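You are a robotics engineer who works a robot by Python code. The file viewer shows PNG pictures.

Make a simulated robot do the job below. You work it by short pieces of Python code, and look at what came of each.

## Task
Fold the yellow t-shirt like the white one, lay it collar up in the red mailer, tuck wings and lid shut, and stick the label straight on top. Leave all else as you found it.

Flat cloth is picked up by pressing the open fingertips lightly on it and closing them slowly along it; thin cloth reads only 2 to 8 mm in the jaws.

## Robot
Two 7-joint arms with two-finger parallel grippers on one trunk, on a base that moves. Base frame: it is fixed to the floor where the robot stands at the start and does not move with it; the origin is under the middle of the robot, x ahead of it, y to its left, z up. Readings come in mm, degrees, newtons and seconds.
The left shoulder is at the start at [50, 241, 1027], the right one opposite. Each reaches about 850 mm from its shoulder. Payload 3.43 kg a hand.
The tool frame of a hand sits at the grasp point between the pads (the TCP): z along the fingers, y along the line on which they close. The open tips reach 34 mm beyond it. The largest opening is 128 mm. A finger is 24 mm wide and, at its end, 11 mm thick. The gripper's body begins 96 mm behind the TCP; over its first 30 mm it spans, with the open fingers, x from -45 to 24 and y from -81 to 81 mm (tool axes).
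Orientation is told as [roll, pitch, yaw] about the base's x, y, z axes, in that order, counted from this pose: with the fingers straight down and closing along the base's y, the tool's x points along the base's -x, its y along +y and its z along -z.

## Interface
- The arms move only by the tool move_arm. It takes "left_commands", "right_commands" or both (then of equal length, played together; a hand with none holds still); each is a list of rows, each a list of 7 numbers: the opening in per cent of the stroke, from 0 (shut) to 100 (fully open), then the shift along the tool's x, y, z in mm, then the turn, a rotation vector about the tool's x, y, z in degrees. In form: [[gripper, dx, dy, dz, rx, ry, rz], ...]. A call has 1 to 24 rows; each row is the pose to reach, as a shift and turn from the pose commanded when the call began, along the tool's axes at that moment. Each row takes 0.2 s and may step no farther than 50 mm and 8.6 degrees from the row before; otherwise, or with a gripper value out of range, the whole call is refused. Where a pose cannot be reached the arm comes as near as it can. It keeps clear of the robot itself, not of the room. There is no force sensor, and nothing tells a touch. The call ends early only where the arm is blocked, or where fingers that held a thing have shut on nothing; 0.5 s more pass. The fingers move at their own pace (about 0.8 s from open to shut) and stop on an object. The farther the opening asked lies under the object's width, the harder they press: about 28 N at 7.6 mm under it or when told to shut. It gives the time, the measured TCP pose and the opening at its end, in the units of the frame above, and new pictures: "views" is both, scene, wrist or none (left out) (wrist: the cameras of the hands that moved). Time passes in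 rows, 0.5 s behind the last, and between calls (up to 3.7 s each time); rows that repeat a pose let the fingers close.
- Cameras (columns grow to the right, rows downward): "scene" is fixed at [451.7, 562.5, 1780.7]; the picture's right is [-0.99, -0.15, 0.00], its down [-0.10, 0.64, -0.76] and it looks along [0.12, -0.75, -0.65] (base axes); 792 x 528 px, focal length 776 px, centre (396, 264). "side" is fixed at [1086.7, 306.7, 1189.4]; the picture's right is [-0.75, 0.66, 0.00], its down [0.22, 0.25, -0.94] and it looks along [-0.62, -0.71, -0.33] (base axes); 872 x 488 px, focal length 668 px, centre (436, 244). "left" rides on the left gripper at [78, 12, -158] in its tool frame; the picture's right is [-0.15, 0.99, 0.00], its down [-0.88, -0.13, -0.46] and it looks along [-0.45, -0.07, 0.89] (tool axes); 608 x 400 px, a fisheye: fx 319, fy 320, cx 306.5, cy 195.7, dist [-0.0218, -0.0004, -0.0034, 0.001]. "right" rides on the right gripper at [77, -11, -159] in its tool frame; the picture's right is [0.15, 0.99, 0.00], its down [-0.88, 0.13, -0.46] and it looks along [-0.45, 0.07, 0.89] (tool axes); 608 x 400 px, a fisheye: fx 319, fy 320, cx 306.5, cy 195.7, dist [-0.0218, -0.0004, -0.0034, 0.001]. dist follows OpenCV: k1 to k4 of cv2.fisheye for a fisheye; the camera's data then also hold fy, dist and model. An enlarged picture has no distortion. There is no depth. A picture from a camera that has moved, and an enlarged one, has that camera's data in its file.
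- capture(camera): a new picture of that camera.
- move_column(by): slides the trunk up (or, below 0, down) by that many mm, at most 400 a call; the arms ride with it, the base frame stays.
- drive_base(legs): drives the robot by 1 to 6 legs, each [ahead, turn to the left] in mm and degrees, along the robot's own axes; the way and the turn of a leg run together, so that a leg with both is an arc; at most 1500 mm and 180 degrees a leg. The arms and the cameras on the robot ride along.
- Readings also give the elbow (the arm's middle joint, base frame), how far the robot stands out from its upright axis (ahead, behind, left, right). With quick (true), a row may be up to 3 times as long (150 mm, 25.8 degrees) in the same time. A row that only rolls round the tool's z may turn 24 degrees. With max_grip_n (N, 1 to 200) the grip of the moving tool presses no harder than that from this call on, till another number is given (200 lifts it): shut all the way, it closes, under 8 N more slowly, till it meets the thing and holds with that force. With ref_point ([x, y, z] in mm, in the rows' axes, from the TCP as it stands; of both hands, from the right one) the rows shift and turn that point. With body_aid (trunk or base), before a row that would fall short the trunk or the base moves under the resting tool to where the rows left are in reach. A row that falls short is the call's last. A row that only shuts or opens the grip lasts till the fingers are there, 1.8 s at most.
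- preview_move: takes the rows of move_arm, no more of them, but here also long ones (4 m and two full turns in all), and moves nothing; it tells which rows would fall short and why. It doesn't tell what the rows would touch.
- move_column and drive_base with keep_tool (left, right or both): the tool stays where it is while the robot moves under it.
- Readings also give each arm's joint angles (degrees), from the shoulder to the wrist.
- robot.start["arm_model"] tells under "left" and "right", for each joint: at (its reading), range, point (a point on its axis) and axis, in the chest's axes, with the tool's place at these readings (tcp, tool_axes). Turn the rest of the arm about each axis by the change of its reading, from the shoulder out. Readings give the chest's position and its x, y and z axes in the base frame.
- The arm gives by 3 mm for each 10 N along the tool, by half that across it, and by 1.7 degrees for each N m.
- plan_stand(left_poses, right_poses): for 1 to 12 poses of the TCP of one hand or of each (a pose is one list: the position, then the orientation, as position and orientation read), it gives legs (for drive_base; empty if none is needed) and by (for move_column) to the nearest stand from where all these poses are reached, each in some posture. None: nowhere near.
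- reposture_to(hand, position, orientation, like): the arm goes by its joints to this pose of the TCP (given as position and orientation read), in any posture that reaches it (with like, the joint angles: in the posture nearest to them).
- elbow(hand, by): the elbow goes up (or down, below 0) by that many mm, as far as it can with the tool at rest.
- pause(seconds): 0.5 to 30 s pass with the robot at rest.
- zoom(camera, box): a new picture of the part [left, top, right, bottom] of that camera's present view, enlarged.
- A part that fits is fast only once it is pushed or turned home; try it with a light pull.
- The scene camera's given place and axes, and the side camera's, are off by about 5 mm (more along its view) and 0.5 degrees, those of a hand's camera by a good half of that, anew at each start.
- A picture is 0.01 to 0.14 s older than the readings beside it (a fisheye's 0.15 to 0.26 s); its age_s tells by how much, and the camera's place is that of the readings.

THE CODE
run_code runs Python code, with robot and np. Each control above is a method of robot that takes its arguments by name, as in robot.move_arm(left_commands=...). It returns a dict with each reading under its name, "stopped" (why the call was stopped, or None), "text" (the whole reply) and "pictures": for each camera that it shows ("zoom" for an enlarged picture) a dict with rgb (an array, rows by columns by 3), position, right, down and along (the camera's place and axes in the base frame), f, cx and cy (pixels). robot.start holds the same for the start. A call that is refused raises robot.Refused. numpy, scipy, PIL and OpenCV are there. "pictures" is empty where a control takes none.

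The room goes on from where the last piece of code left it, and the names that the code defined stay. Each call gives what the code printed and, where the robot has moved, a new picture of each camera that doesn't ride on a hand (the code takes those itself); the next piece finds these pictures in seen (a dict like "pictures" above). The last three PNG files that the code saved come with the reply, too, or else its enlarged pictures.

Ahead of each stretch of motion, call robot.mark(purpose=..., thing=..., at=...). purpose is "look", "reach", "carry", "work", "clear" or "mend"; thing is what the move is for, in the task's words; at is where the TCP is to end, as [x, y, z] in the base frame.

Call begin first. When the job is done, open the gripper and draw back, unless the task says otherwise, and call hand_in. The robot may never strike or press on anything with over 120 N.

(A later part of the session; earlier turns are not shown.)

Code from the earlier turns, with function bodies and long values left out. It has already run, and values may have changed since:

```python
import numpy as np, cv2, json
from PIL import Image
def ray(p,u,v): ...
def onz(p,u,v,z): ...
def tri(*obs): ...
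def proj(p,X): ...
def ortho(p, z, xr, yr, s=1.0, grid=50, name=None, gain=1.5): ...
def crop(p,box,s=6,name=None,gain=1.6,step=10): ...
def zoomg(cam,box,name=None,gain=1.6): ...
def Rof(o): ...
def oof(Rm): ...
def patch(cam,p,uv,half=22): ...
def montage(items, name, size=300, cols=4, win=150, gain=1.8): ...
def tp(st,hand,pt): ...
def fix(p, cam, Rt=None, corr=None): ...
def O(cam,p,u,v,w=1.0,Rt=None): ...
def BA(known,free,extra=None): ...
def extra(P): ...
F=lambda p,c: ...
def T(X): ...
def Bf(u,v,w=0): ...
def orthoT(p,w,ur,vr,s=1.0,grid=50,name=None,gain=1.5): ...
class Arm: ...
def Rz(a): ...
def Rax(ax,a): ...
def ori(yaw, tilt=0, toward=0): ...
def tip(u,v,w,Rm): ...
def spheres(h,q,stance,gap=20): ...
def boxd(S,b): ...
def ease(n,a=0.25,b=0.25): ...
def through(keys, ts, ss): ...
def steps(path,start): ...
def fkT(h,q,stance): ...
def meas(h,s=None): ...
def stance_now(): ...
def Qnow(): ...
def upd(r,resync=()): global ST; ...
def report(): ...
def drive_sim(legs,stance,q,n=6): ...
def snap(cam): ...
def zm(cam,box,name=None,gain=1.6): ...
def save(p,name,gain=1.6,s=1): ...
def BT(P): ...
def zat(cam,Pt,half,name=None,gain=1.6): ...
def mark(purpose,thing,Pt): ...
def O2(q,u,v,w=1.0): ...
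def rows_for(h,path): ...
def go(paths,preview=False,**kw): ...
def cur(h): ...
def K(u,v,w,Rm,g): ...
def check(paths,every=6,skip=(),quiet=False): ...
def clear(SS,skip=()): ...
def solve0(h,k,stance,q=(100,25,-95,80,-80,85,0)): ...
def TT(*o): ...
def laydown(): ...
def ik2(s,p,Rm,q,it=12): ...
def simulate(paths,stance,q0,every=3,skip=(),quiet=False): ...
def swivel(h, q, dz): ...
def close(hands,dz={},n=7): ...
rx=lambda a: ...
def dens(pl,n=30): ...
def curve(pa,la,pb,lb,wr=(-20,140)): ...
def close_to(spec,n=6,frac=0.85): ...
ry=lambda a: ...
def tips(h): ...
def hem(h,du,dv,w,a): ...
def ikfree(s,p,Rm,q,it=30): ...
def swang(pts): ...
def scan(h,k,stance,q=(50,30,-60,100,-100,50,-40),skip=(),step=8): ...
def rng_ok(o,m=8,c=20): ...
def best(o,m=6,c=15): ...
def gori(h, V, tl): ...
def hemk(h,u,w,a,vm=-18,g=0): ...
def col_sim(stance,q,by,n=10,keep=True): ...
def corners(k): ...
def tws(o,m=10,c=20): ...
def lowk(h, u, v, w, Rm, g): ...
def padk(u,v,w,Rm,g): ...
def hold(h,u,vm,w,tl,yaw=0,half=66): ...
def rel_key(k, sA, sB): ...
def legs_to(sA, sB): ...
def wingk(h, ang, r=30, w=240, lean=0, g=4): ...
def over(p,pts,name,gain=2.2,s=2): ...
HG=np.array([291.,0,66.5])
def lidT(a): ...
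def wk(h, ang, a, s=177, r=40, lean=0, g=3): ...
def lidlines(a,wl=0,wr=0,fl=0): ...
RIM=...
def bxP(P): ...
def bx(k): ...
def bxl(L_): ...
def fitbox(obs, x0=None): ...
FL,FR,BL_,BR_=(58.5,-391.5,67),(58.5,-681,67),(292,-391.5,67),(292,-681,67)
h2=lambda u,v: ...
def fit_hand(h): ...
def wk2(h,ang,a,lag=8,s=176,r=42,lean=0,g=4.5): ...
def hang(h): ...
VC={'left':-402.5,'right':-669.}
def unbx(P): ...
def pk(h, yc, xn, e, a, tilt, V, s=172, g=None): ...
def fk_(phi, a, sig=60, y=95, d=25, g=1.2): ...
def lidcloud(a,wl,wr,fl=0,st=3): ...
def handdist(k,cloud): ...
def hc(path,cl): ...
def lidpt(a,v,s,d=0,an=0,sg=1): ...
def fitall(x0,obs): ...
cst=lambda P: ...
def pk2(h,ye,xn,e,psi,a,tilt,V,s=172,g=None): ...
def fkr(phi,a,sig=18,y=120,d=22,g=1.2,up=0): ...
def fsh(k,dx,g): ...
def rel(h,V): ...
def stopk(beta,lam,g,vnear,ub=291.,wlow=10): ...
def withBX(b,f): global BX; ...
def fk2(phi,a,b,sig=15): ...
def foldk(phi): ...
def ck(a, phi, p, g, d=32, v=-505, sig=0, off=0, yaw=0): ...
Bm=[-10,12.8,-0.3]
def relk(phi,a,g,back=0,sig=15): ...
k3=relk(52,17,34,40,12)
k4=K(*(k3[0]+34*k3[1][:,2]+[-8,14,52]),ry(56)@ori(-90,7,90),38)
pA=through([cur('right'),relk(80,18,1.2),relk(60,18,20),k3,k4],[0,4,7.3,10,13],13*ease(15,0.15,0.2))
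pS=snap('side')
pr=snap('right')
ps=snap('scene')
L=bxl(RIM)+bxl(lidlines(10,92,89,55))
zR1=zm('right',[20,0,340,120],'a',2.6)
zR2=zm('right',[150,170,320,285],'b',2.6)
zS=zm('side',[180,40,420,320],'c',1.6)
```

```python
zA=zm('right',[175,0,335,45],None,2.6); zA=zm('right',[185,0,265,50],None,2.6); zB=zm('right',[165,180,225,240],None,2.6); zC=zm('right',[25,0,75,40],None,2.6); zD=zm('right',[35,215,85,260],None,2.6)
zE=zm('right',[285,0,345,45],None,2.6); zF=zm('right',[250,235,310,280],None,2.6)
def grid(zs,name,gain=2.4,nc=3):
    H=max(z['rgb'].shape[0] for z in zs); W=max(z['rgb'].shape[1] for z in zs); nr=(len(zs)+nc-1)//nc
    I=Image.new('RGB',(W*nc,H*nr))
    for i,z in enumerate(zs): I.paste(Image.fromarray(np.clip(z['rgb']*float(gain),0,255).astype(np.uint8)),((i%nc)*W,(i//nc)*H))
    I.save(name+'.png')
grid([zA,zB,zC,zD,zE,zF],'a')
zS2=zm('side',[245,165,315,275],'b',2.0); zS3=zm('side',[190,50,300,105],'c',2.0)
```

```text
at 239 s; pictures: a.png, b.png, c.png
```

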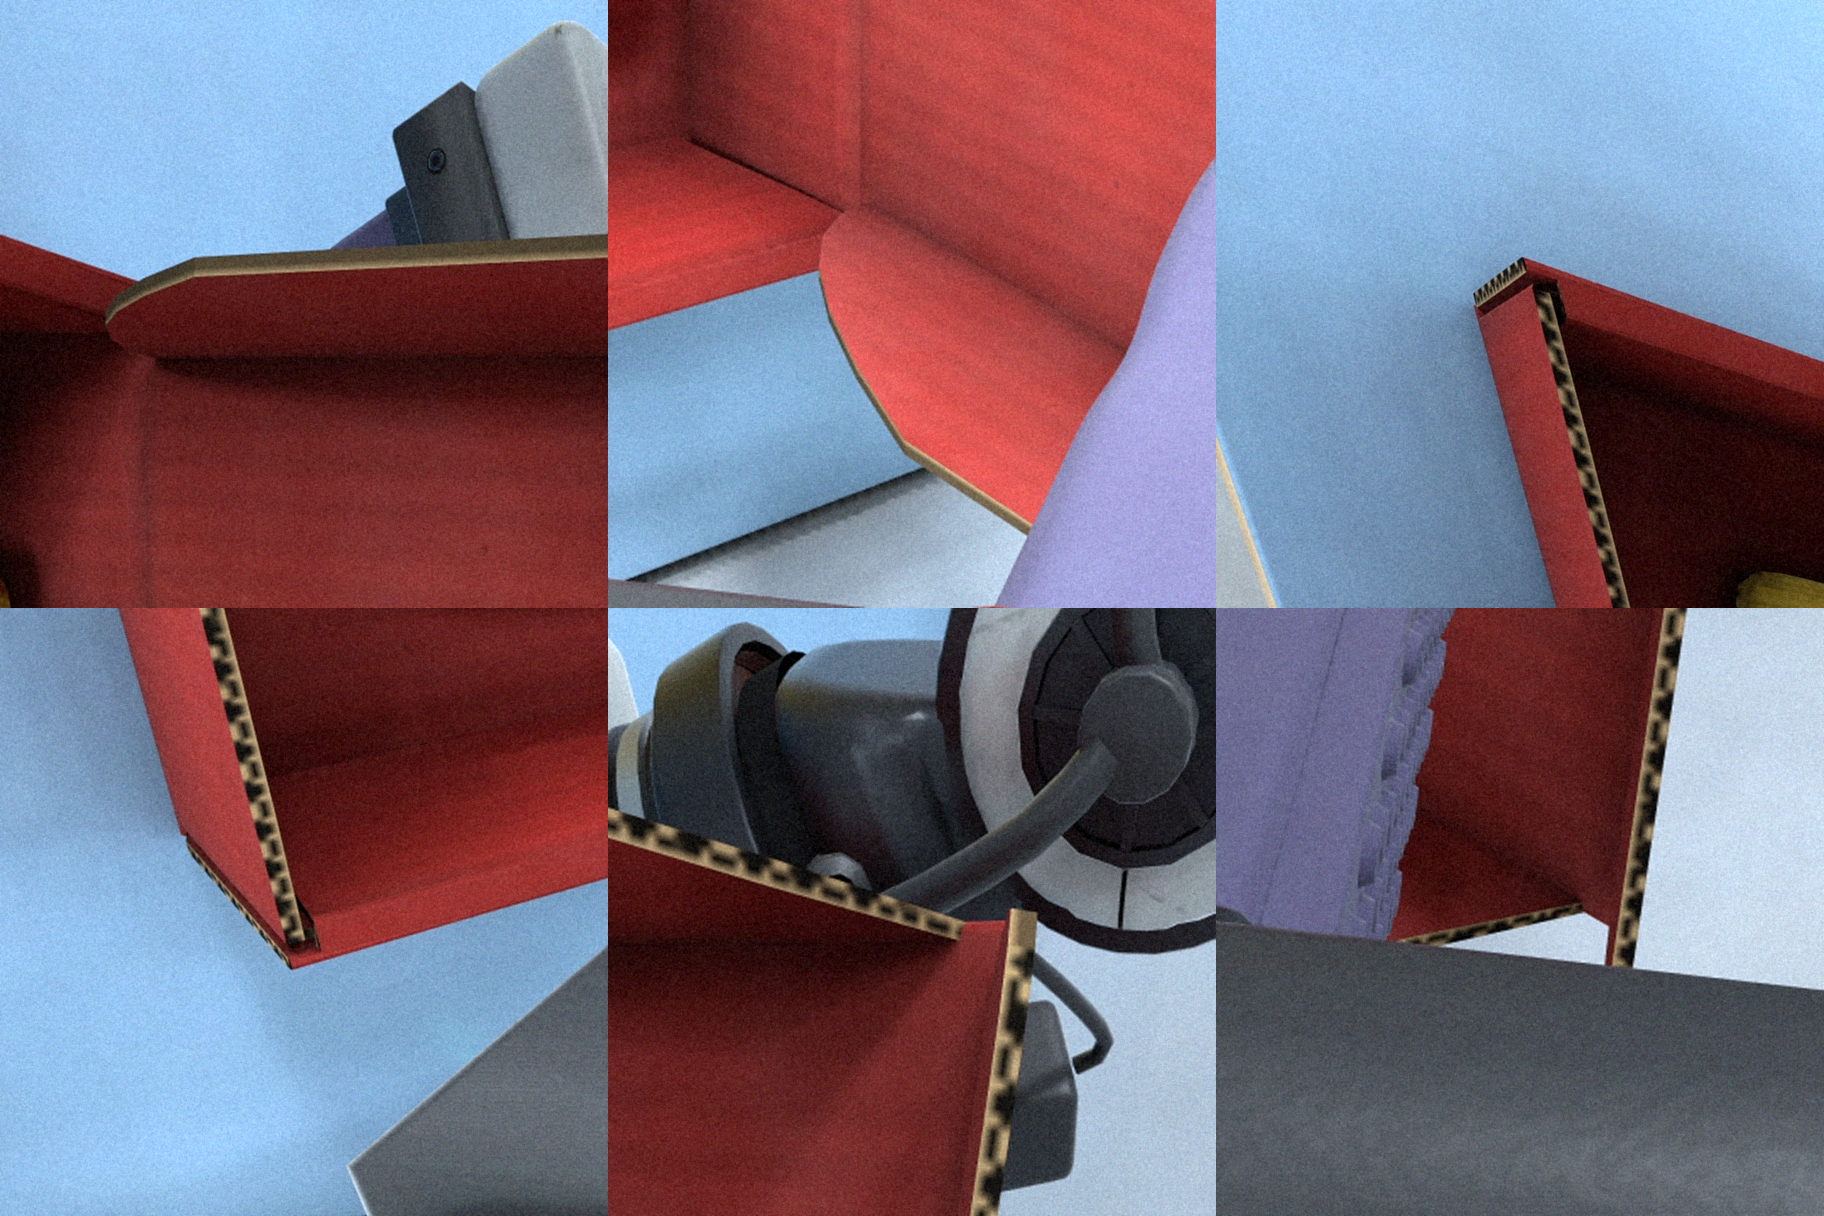

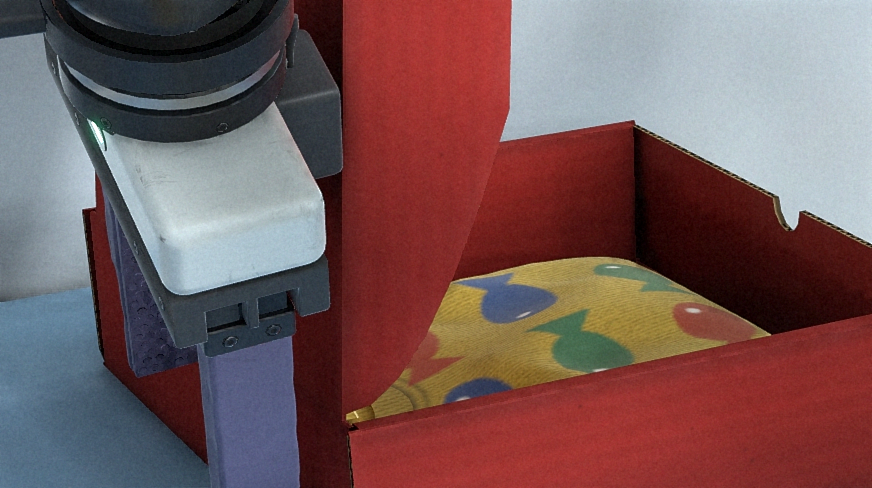

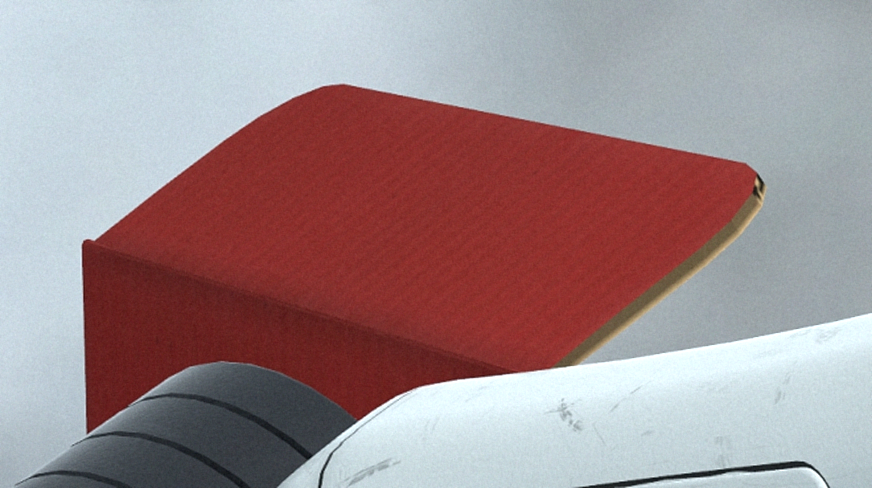

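```python
print(VC,FL,FR,BL_,BR_)
def wingpt(x,h,face):  # x: du,dv,yaw,a,wl,wr,D,S,phi ; face +1 inner, -1 outer
    sg=1 if h=='left' else -1; an=x[4] if h=='left' else x[5]
    P=lidpt(x[3],VC[h],x[7],x[6],an,sg)
    return P+np.array([0,-sg*1.5*face,0])
flp=lambda x,v,d,o=1.5: HG+ry(x[3])@np.array([0,0,227.5])+ry(x[3]+x[8])@np.array([o,0,d])+[0,v,0]
obs=[(zC,(307,258),cst(FL)),(zD,(291,360),cst(FR)),(zS2,(633,121),cst(FR)),(zS2,(349,430),cst(BL_)),(zS2,(84,209),cst(BR_)),(zS,(616,336),cst(FL)),
 (zS3,(85,241),lambda x:lidpt(x[3],-670,228.5)+[1.5,0,0]),
 (zA,(195,275),lambda x:wingpt(x,'left',1)),(zB,(297,445),lambda x:wingpt(x,'right',1)),(zS2,(510,107),lambda x:wingpt(x,'left',-1)),
 (zS3,(342,84),lambda x:flp(x,-647,x[9])),(zS3,(745,163),lambda x:flp(x,-425,x[9])),
 (zE,(962-608,938-608),lambda x:lidpt(x[3],VC['left']-1.5,221.5,2,90)),(zF,(1580-1216,906-608),lambda x:lidpt(x[3],VC['right']+1.5,221.5,2,90,-1))]
x=fitall([-12,12,0,4,92,89,54,99,50,57],obs)
```

```text
{'left': -402.5, 'right': -669.0} (58.5, -391.5, 67) (58.5, -681, 67) (292, -391.5, 67) (292, -681, 67)
fit [-14.4   9.7   0.2   5.4  91.4  90.4  54.4  99.8  51.5  58.4] res [ 0.4 -1.2 -0.7  0.5 -1.5 -0.5  0.2 -0.1  0.4 -0.5 -1.4 -1.4 -2.   1.6  0.2 -0.4 -1.  -0.  -1.  -0.5 -1.6 -0.1  1.7  0.1 -0.9 -0.6 -1.6  0.8]
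at 239 s; pictures: none, as the robot has not moved
```

```python
B2=[-14.4,9.7,0.2]; B3=[-6.5,9.7,0.0]
def bl(t): t=np.clip(t,0,1); t=t*t*(3-2*t); return np.array(B2)*(1-t)+np.array(B3)*t
VP=-500; SGc=6
def clk(a,phi,t,g=38,p=40,d=32,off=-0.5): return withBX(bl(t),lambda:ck(a,phi,p,g,d=d,v=VP,sig=SGc,off=off))
kh=clk(5.4,51.5,0,off=24,d=36); kh=(kh[0]+[-8,0,3],kh[1],38)
aa=[5.4,10,18,27,36,45,53,60]; ff=[52.5,55,57,59,61,62.5,64,66]; tt=[0,0,0,0,0,0.15,0.4,0.65]
keys=[cur('right'),kh]+[clk(a,f,t) for a,f,t in zip(aa,ff,tt)]
ts=np.r_[0,3.2,4.8+(np.array(aa)-5.4)/54.6*11]
pC1=through(keys,ts,ts[-1]*ease(18,0.12,0.15))
S0=stance_now(); Q0=Qnow()
q,w,e=check({'right':pC1},every=3,skip=('box',))
print([x[0] for x in withBX(B2,lambda:hc(pC1[:8],lidcloud(5.4,91,90,51.5)))])
print([corners(k)[corners(k)[:,2].argmin()].round() for k in pC1[:8]])
r=go({'right':pC1},True)
```

```text
right 18 max step [38.6  4.9]
0  r e0/0 q[  66   55  -44  125 -110   69  -59] el[-272 -674  373] [(44, 'r.upper-wall'), (56, 'l.body-box')]
3  r e0/0 q[  81   34  -53   99 -108   85  -63] el[-151 -640  407] [(56, 'l.body-box'), (78, 'r.upper-wall')]
6  r e0/0 q[  75   40  -53  109 -109   82  -61] el[-184 -653  385] [(56, 'l.body-box'), (65, 'r.upper-wall')]
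9  r e0/0 q[  68   50  -51  122 -109   80  -57] el[-242 -669  370] [(49, 'r.upper-wall'), (56, 'l.body-box')]
12  r e0/0 q[  58   60  -50  132 -112   72  -56] el[-304 -673  362] [(45, 'r.upper-wall'), (56, 'l.body-box')]
15  r e0/0 q[  48   68  -53  137 -120   62  -55] el[-351 -669  359] [(49, 'r.upper-wall'), (56, 'l.body-box')]
17  r e0/0 q[  45   69  -54  138 -123   59  -55] el[-361 -667  357] [(51, 'r.upper-wall'), (56, 'l.body-box')]
worst (44, 'r.upper-wall') ik err 0.0
[np.float64(47.4), np.float64(20.8), np.float64(17.2), np.float64(21.8), np.float64(9.5), np.float64(-4.7), np.float64(10.3), np.float64(3.3)]
[array([ 153., -515.,  335.]), array([ 187., -509.,  340.]), array([ 215., -504.,  342.]), array([ 223., -502.,  342.]), array([ 222., -502.,  328.]), array([ 216., -502.,  313.]), array([ 192., -502.,  306.]), array([ 172., -502.,  298.])]
preview: every row is in reach
at 239 s; pictures: scene, side
```

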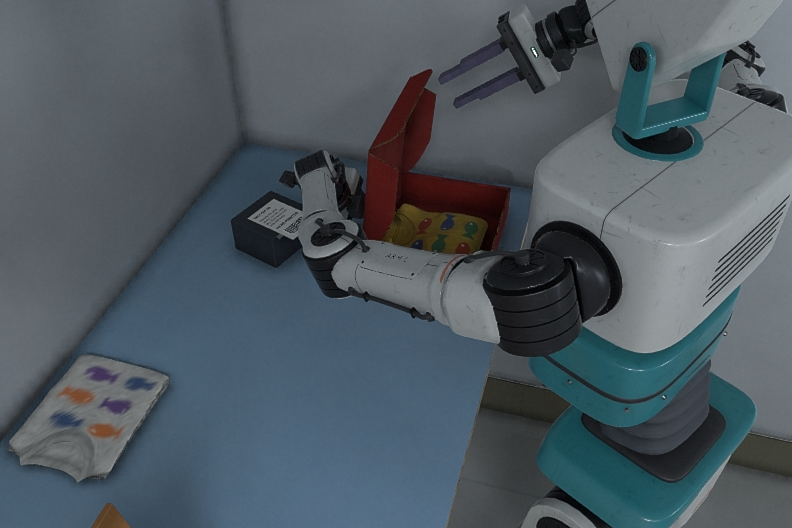

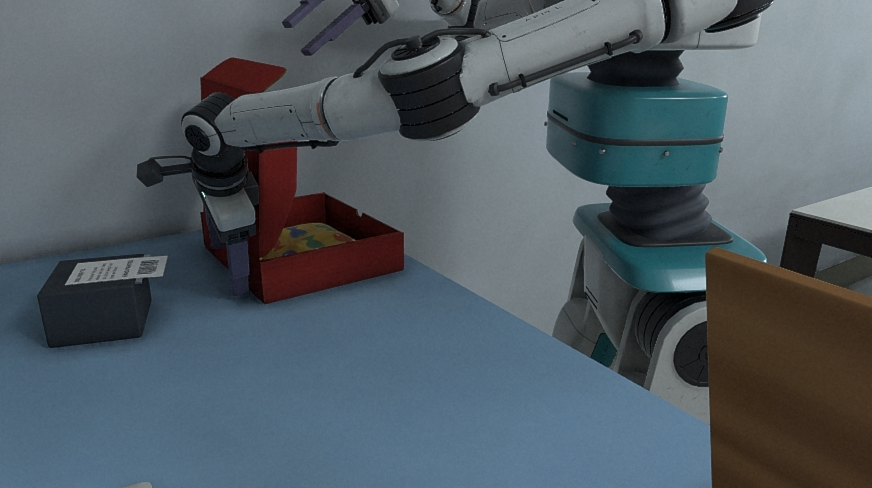

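```python
ts=np.r_[0,3.2,5.2,7.0,8.7,10.4,12.1,13.9,15.8,17.5]
pC1=through(keys,ts,ts[-1]*ease(20,0.1,0.12))
print(steps(pC1,cur('right')))
mark('work','lid and wings of the red mailer',pC1[-1][0])
r=go({'right':pC1})
BX=list(bl(0.65))
pS=snap('side'); pr=snap('right'); ps=snap('scene'); pl=snap('left')
L=bxl(RIM)+bxl(lidlines(60,91,90,66))
over(pS,L,'a',1.5,2); over(pr,L,'b',1.8,2); over(pl,L,'c',1.8,2)
```

```text
(np.float64(39.15010543512837), np.float64(4.729697088654618))
EXTRA ["right joints allow a turn about the tool's z of: [280.0, -120.0]"]
t 243.1 stopped None stance [-231.4 -137.6  -29.3  438.2]
left tip [ 296.9 -465.4   33.1] meas-cmd [-0.1  0.6 -0.3] rot [-0.  -0.2 -0.2] gap 85.0 q [ 69   7 -80  43 -89  58  56] el [192. -79. 330.]
right tip [  71.2 -490.   176.6] meas-cmd [-0.9  0.2  0.5] rot [ 0.1 -0.   0.2] gap 37.6 q [  44   70  -54  138 -123   59  -55] el [-362. -667.  358.]
at 243 s; pictures: scene, side, a.png, b.png, c.png
```

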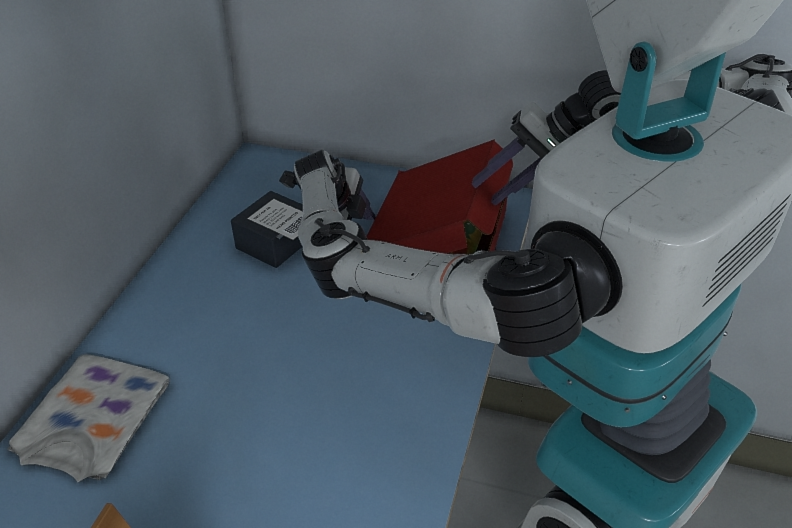

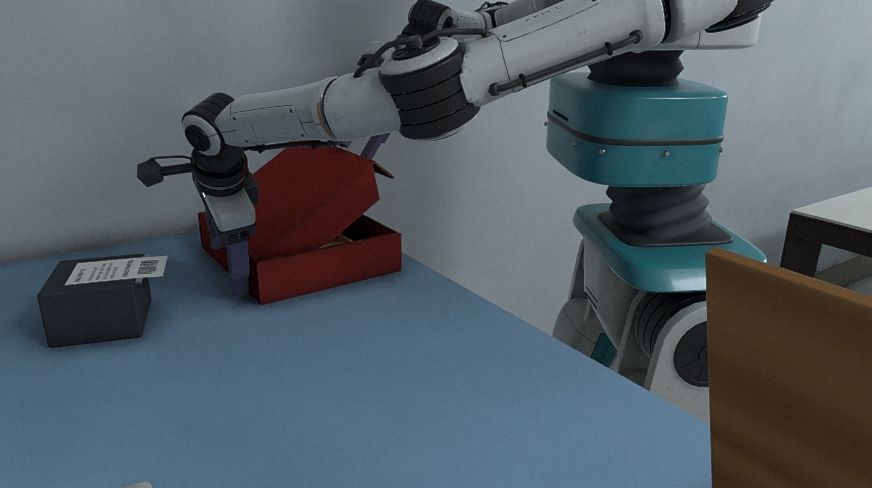

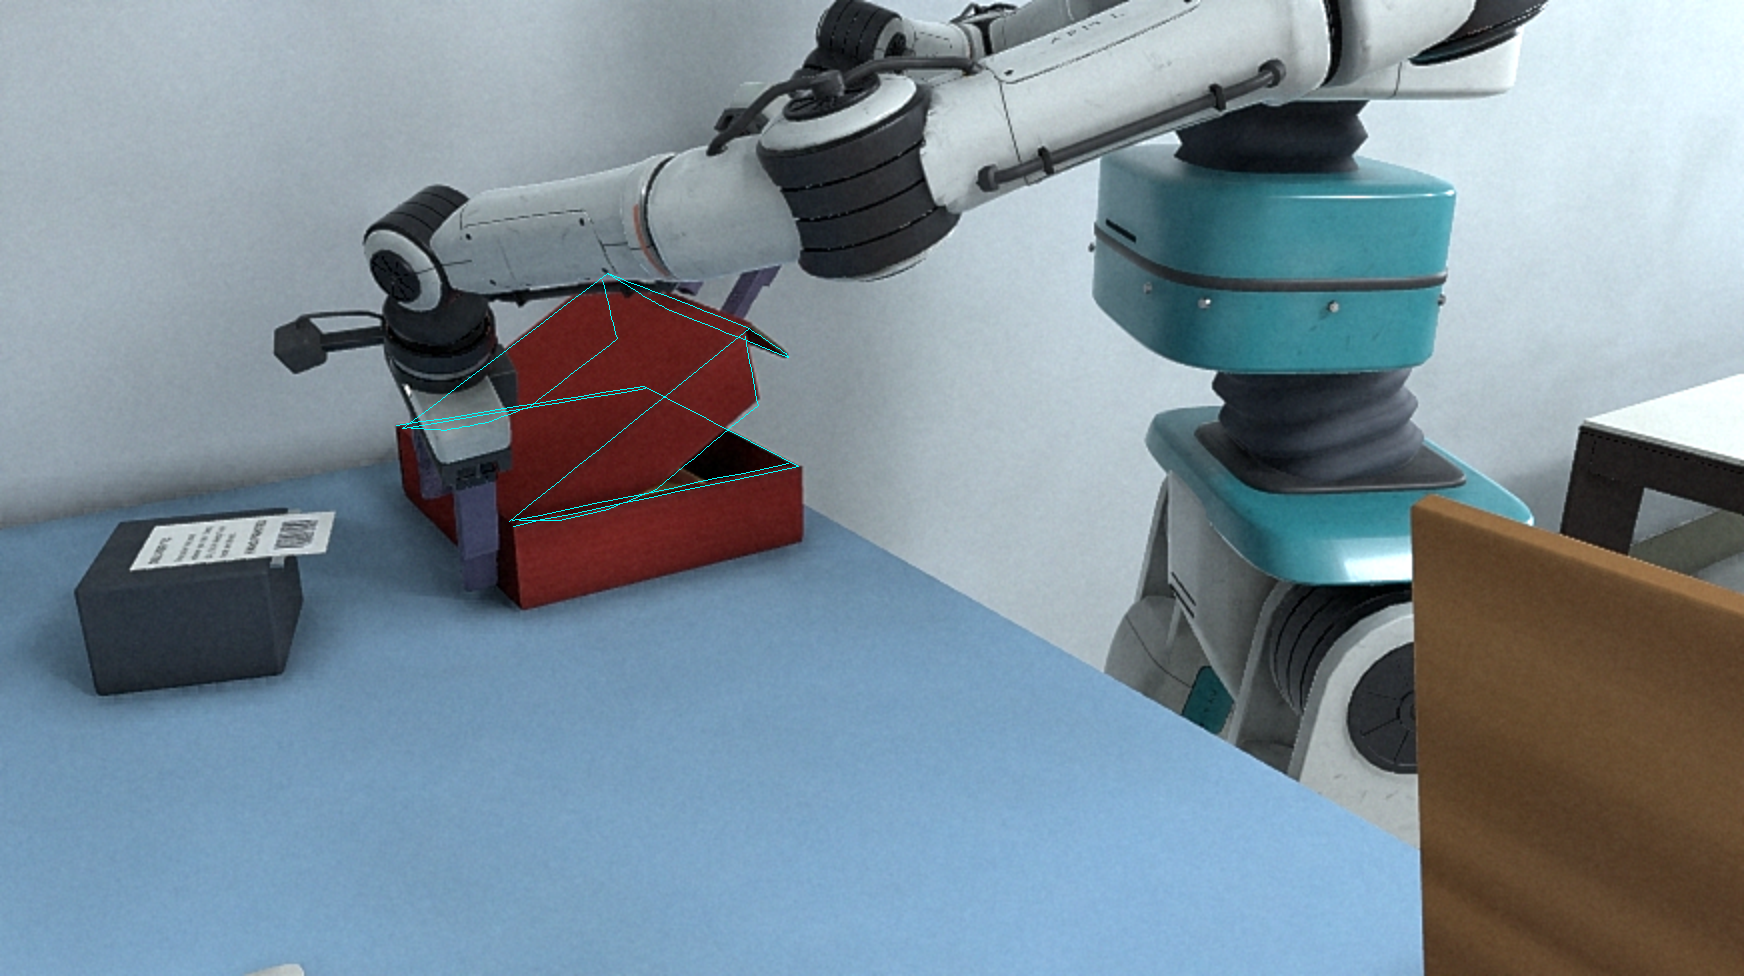

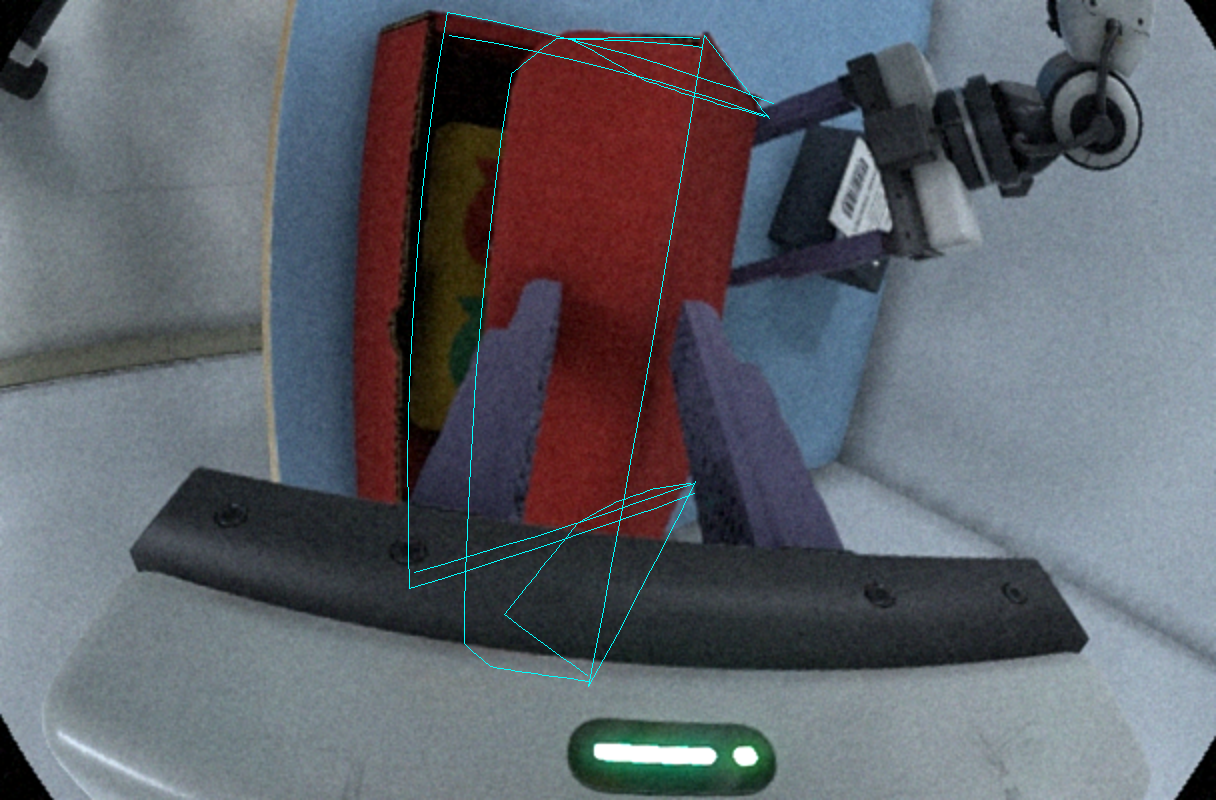

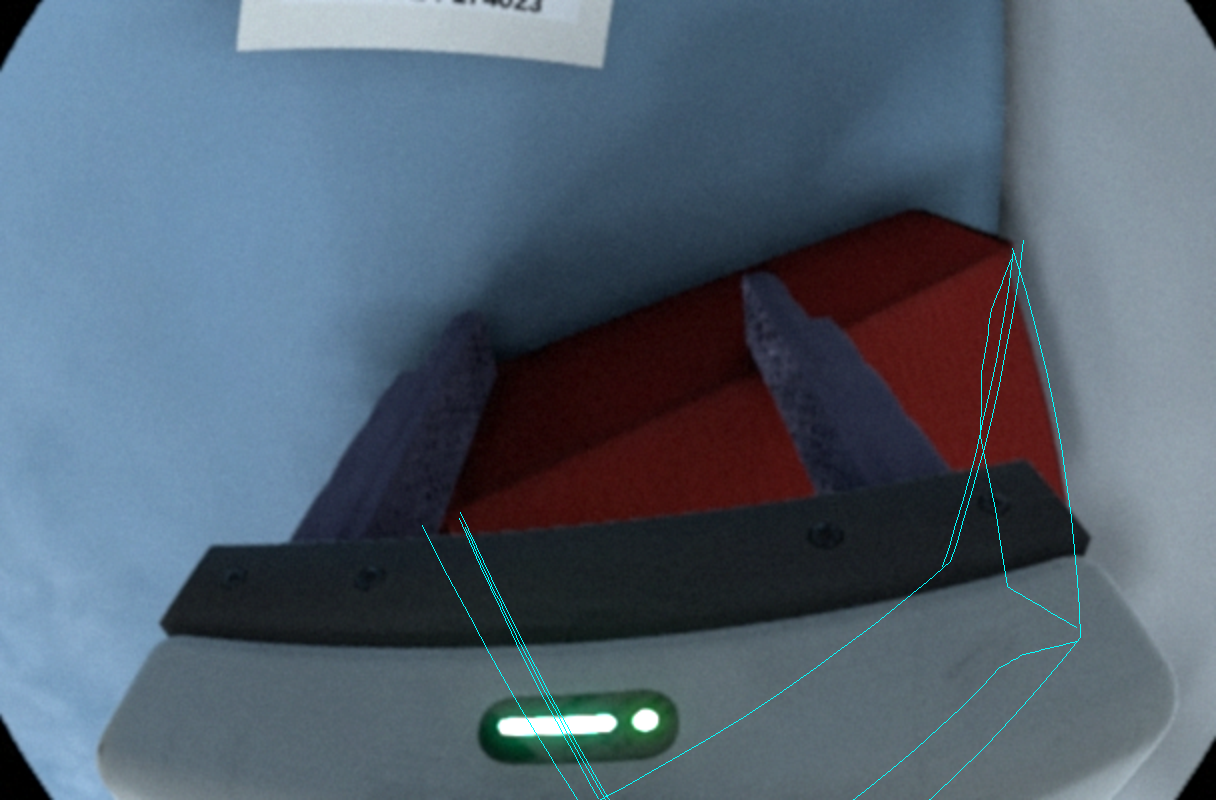

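```python
zS=zm('side',[240,135,420,305],'a',2.0)
zA=zm('right',[180,0,290,60],None,2.6); zB=zm('right',[320,0,400,70],None,2.6); zC=zm('right',[175,110,300,200],None,2.6); zD=zm('left',[470,95,550,200],None,2.6)
grid([zA,zB,zC,zD],'b',nc=2)
zc=zm('scene',[380,120,540,260],'c',2.2)
```

```text
at 243 s; pictures: a.png, b.png, c.png
```

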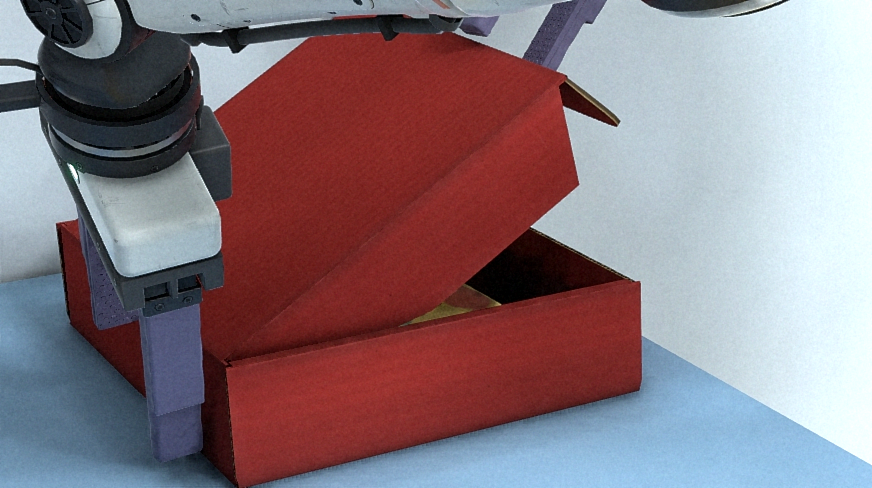

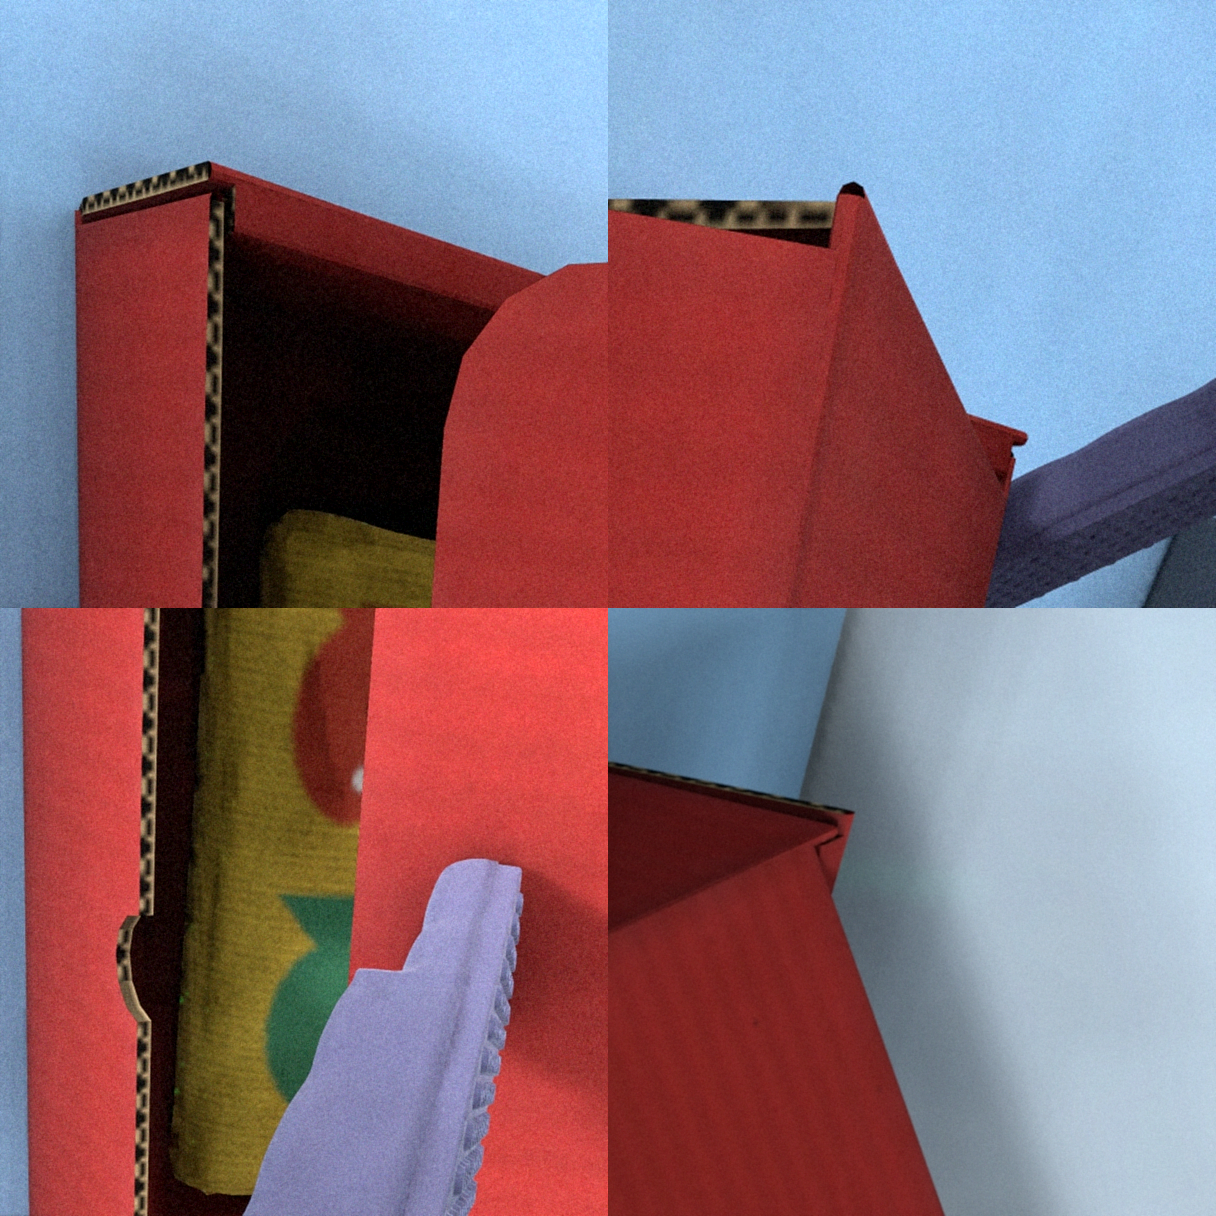

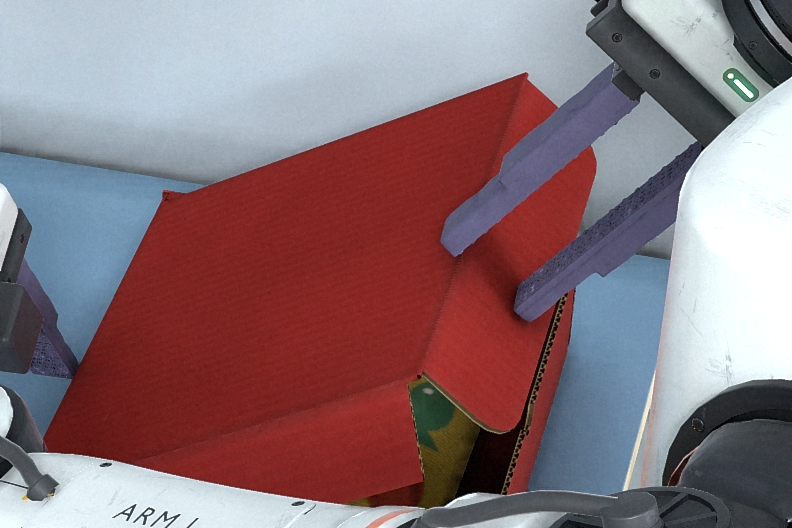

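```python
flp=lambda x,v,d,o=1.5: HG+ry(x[3])@np.array([0,0,227.5])+ry(x[3]+x[4])@np.array([o,0,d])+[0,v,0]
obs=[(zA,(210,162),cst(FL)),(zS,(640,281),cst(FL)),(zS,(228,366),cst(BL_)),(zS,(57,223),cst(BR_)),(zB,(419,438),cst(BL_)),(zD,(245,204),cst(BR_)),(zc,(163,192),cst(BR_)),
 (zB,(244,187),lambda x:lidpt(x[3],-402,228.5)+[0.7,0,1.3]),(zS,(564,76),lambda x:lidpt(x[3],-402,228.5)+[0.7,0,1.3]),(zc,(527,73),lambda x:lidpt(x[3],-670,228.5)+[0.7,0,1.3]),(zc,(421,374),lambda x:lidpt(x[3],-402,228.5)+[0.7,0,1.3]),
 (zA,(462,355),lambda x:flp(x,x[6],x[5])),(zc,(515,428),lambda x:flp(x,x[6],x[5])),(zS,(619,122),lambda x:flp(x,x[6],x[5]))]
x=fitall([-9,9,0,60,66,58,-425],obs)
BX=list(x[:3])
k=(meas('right')[0],meas('right')[1],37.6); cs=np.array([unbx(c) for c in corners(k)]); c0=HG+ry(x[3])@np.array([0,0,227.5]); Rf=ry(x[3]+x[4])
print(np.round((cs-c0)@Rf,1)[:,[0,2]])
```

```text
fit [ -11.2   10.7    0.9   59.4   71.1   53.6 -420.5] res [ 3.3  0.5  0.6 -1.3  3.6  0.1  0.8 -0.1  5.  -2.6  6.2 -1.4  2.8 -1.7 -0.1 -1.4  2.2 -0.3  0.  -2.4  1.   0.5 -0.2 -0.5  0.2 -0.9 -0.3  0.6]
[[  2.6  31.9]
 [  2.7  42.9]
 [  2.3  -5.7]
 [  2.2 -16.7]
 [  5.   31.6]
 [  5.   42.6]
 [  4.6  -6. ]
 [  4.6 -17. ]]
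at 243 s; pictures: none, as the robot has not moved
```

```python
keys=[cur('right'),clk(64,79,1,g=41),clk(68,93,1,g=41),clk(71,103,1,g=41),clk(72.5,106,1,g=41)]
pC2=through(keys,[0,1.15,2.2,3,3.4],3.4*ease(8,0.2,0.3))
q,w,e=check({'right':pC2},every=3,skip=('box',))
print([ (k[0]+34*k[1][:,2]).round(1) for k in [cur('right')]+pC2])
r=go({'right':pC2},True)
if 'every row' in r['text']:
    mark('work','front flap of the red mailer',pC2[-1][0])
    r=go({'right':pC2})
    BX=list(B3)
    pS=snap('side'); pr=snap('right'); ps=snap('scene'); pl=snap('left')
    L=bxl(RIM)+bxl(lidlines(72.5,91,90,101))
    over(pr,L,'b',1.8,2)
    zS=zm('side',[330,175,430,255],'a',2.0); zc=zm('scene',[440,150,540,260],'c',2.2)
```

```text
right 8 max step [10.4  0. ]
0  r e0/0 q[  44   69  -54  137 -124   59  -55] el[-361 -667  355] [(51, 'r.upper-wall'), (56, 'l.body-box')]
3  r e0/0 q[  40   68  -57  135 -130   56  -55] el[-360 -663  344] [(55, 'r.upper-wall'), (56, 'l.body-box')]
6  r e0/0 q[  38   66  -58  132 -134   53  -55] el[-358 -660  332] [(56, 'l.body-box'), (58, 'r.upper-wall')]
7  r e0/0 q[  38   66  -59  132 -134   53  -55] el[-357 -659  331] [(56, 'l.body-box'), (59, 'r.upper-wall')]
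worst (51, 'r.upper-wall') ik err 0.1
[array([  72.1, -490.4,  176.1]), array([  72.6, -490.4,  172.1]), array([  73.8, -490.3,  162.9]), array([  74.9, -490.3,  153. ]), array([  76. , -490.3,  142.6]), array([  77.4, -490.3,  132.8]), array([  79.5, -490.3,  124. ]), array([  80.4, -490.3,  118.3]), array([  80.6, -490.3,  116.1])]
preview: every row is in reach
EXTRA ["right joints allow a turn about the tool's z of: [280.0, -130.0]"]
t 245.2 stopped None stance [-231.4 -137.5  -29.3  438.2]
left tip [ 300.9 -464.7   33.7] meas-cmd [3.6 1.3 0.3] rot [-0.1 -0.6  0.4] gap 85.0 q [ 69   7 -80  44 -90  58  57] el [192. -79. 330.]
right tip [  77.4 -490.8  115.7] meas-cmd [-2.9 -0.5 -0.2] rot [-0.   0.6  0.1] gap 41.7 q [  37   66  -58  132 -133   53  -55] el [-359. -659.  332.]
at 245 s; pictures: scene, side, b.png, a.png, c.png
```

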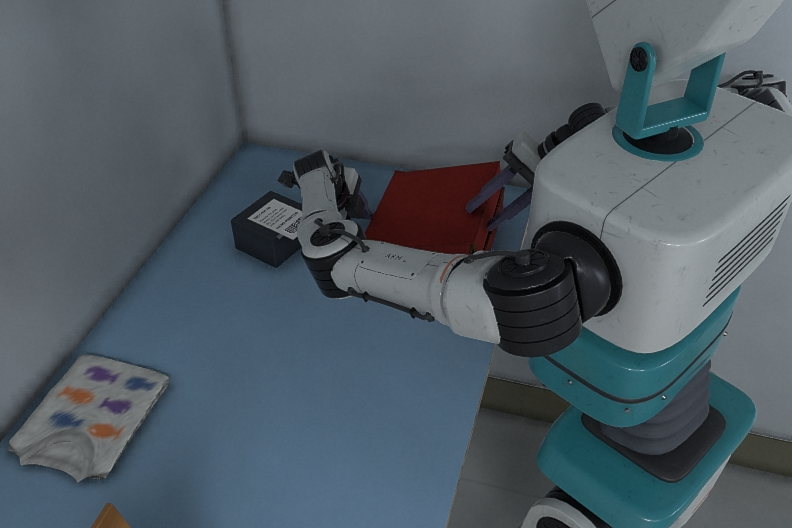

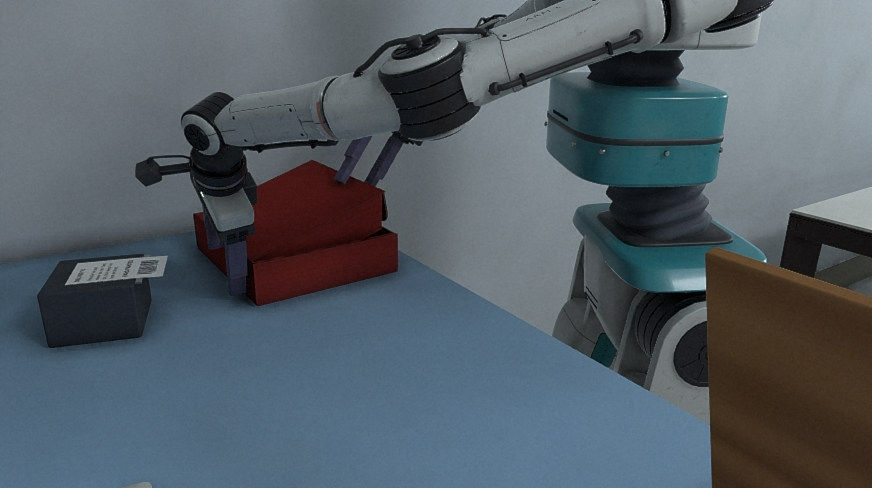

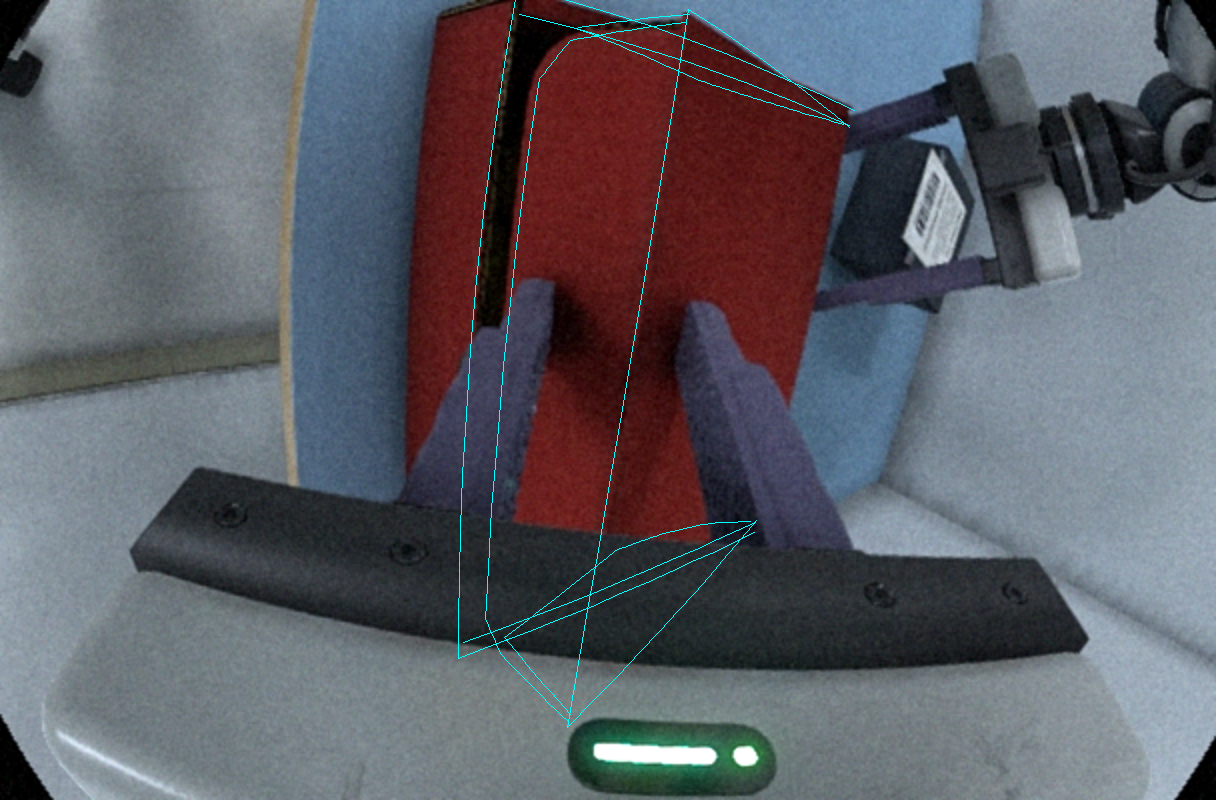

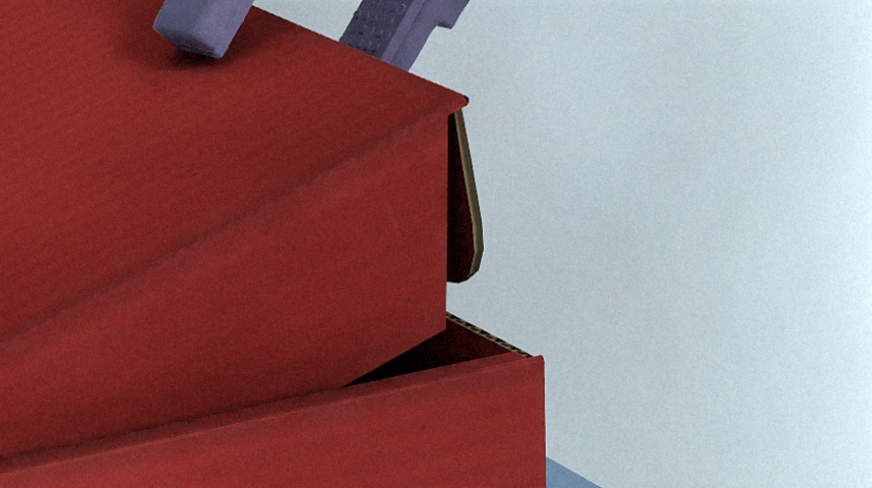

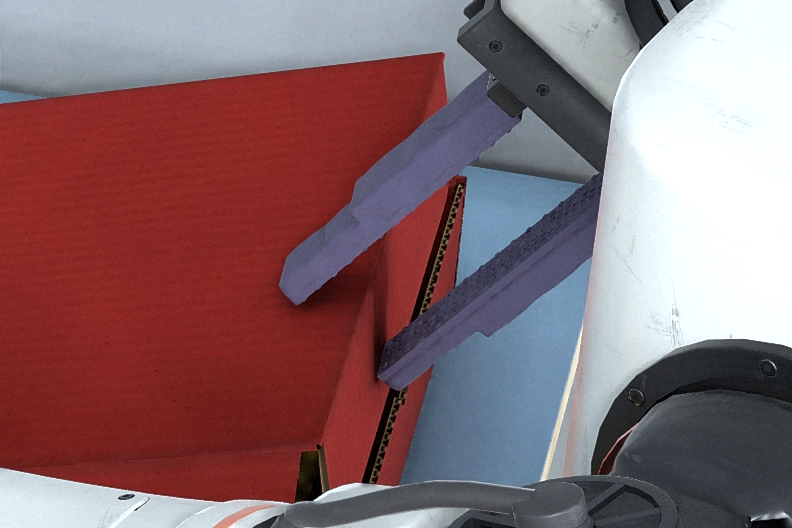

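```python
zc2=zm('scene',[478,205,508,252],'a',2.4); zc3=zm('scene',[485,155,515,205],'b',2.4)
zA=zm('right',[235,0,300,60],None,2.6); zB=zm('right',[225,110,285,170],None,2.6); zC=zm('right',[320,0,370,40],None,2.6)
grid([zA,zB,zC],'c')
```

```text
at 245 s; pictures: a.png, b.png, c.png
```

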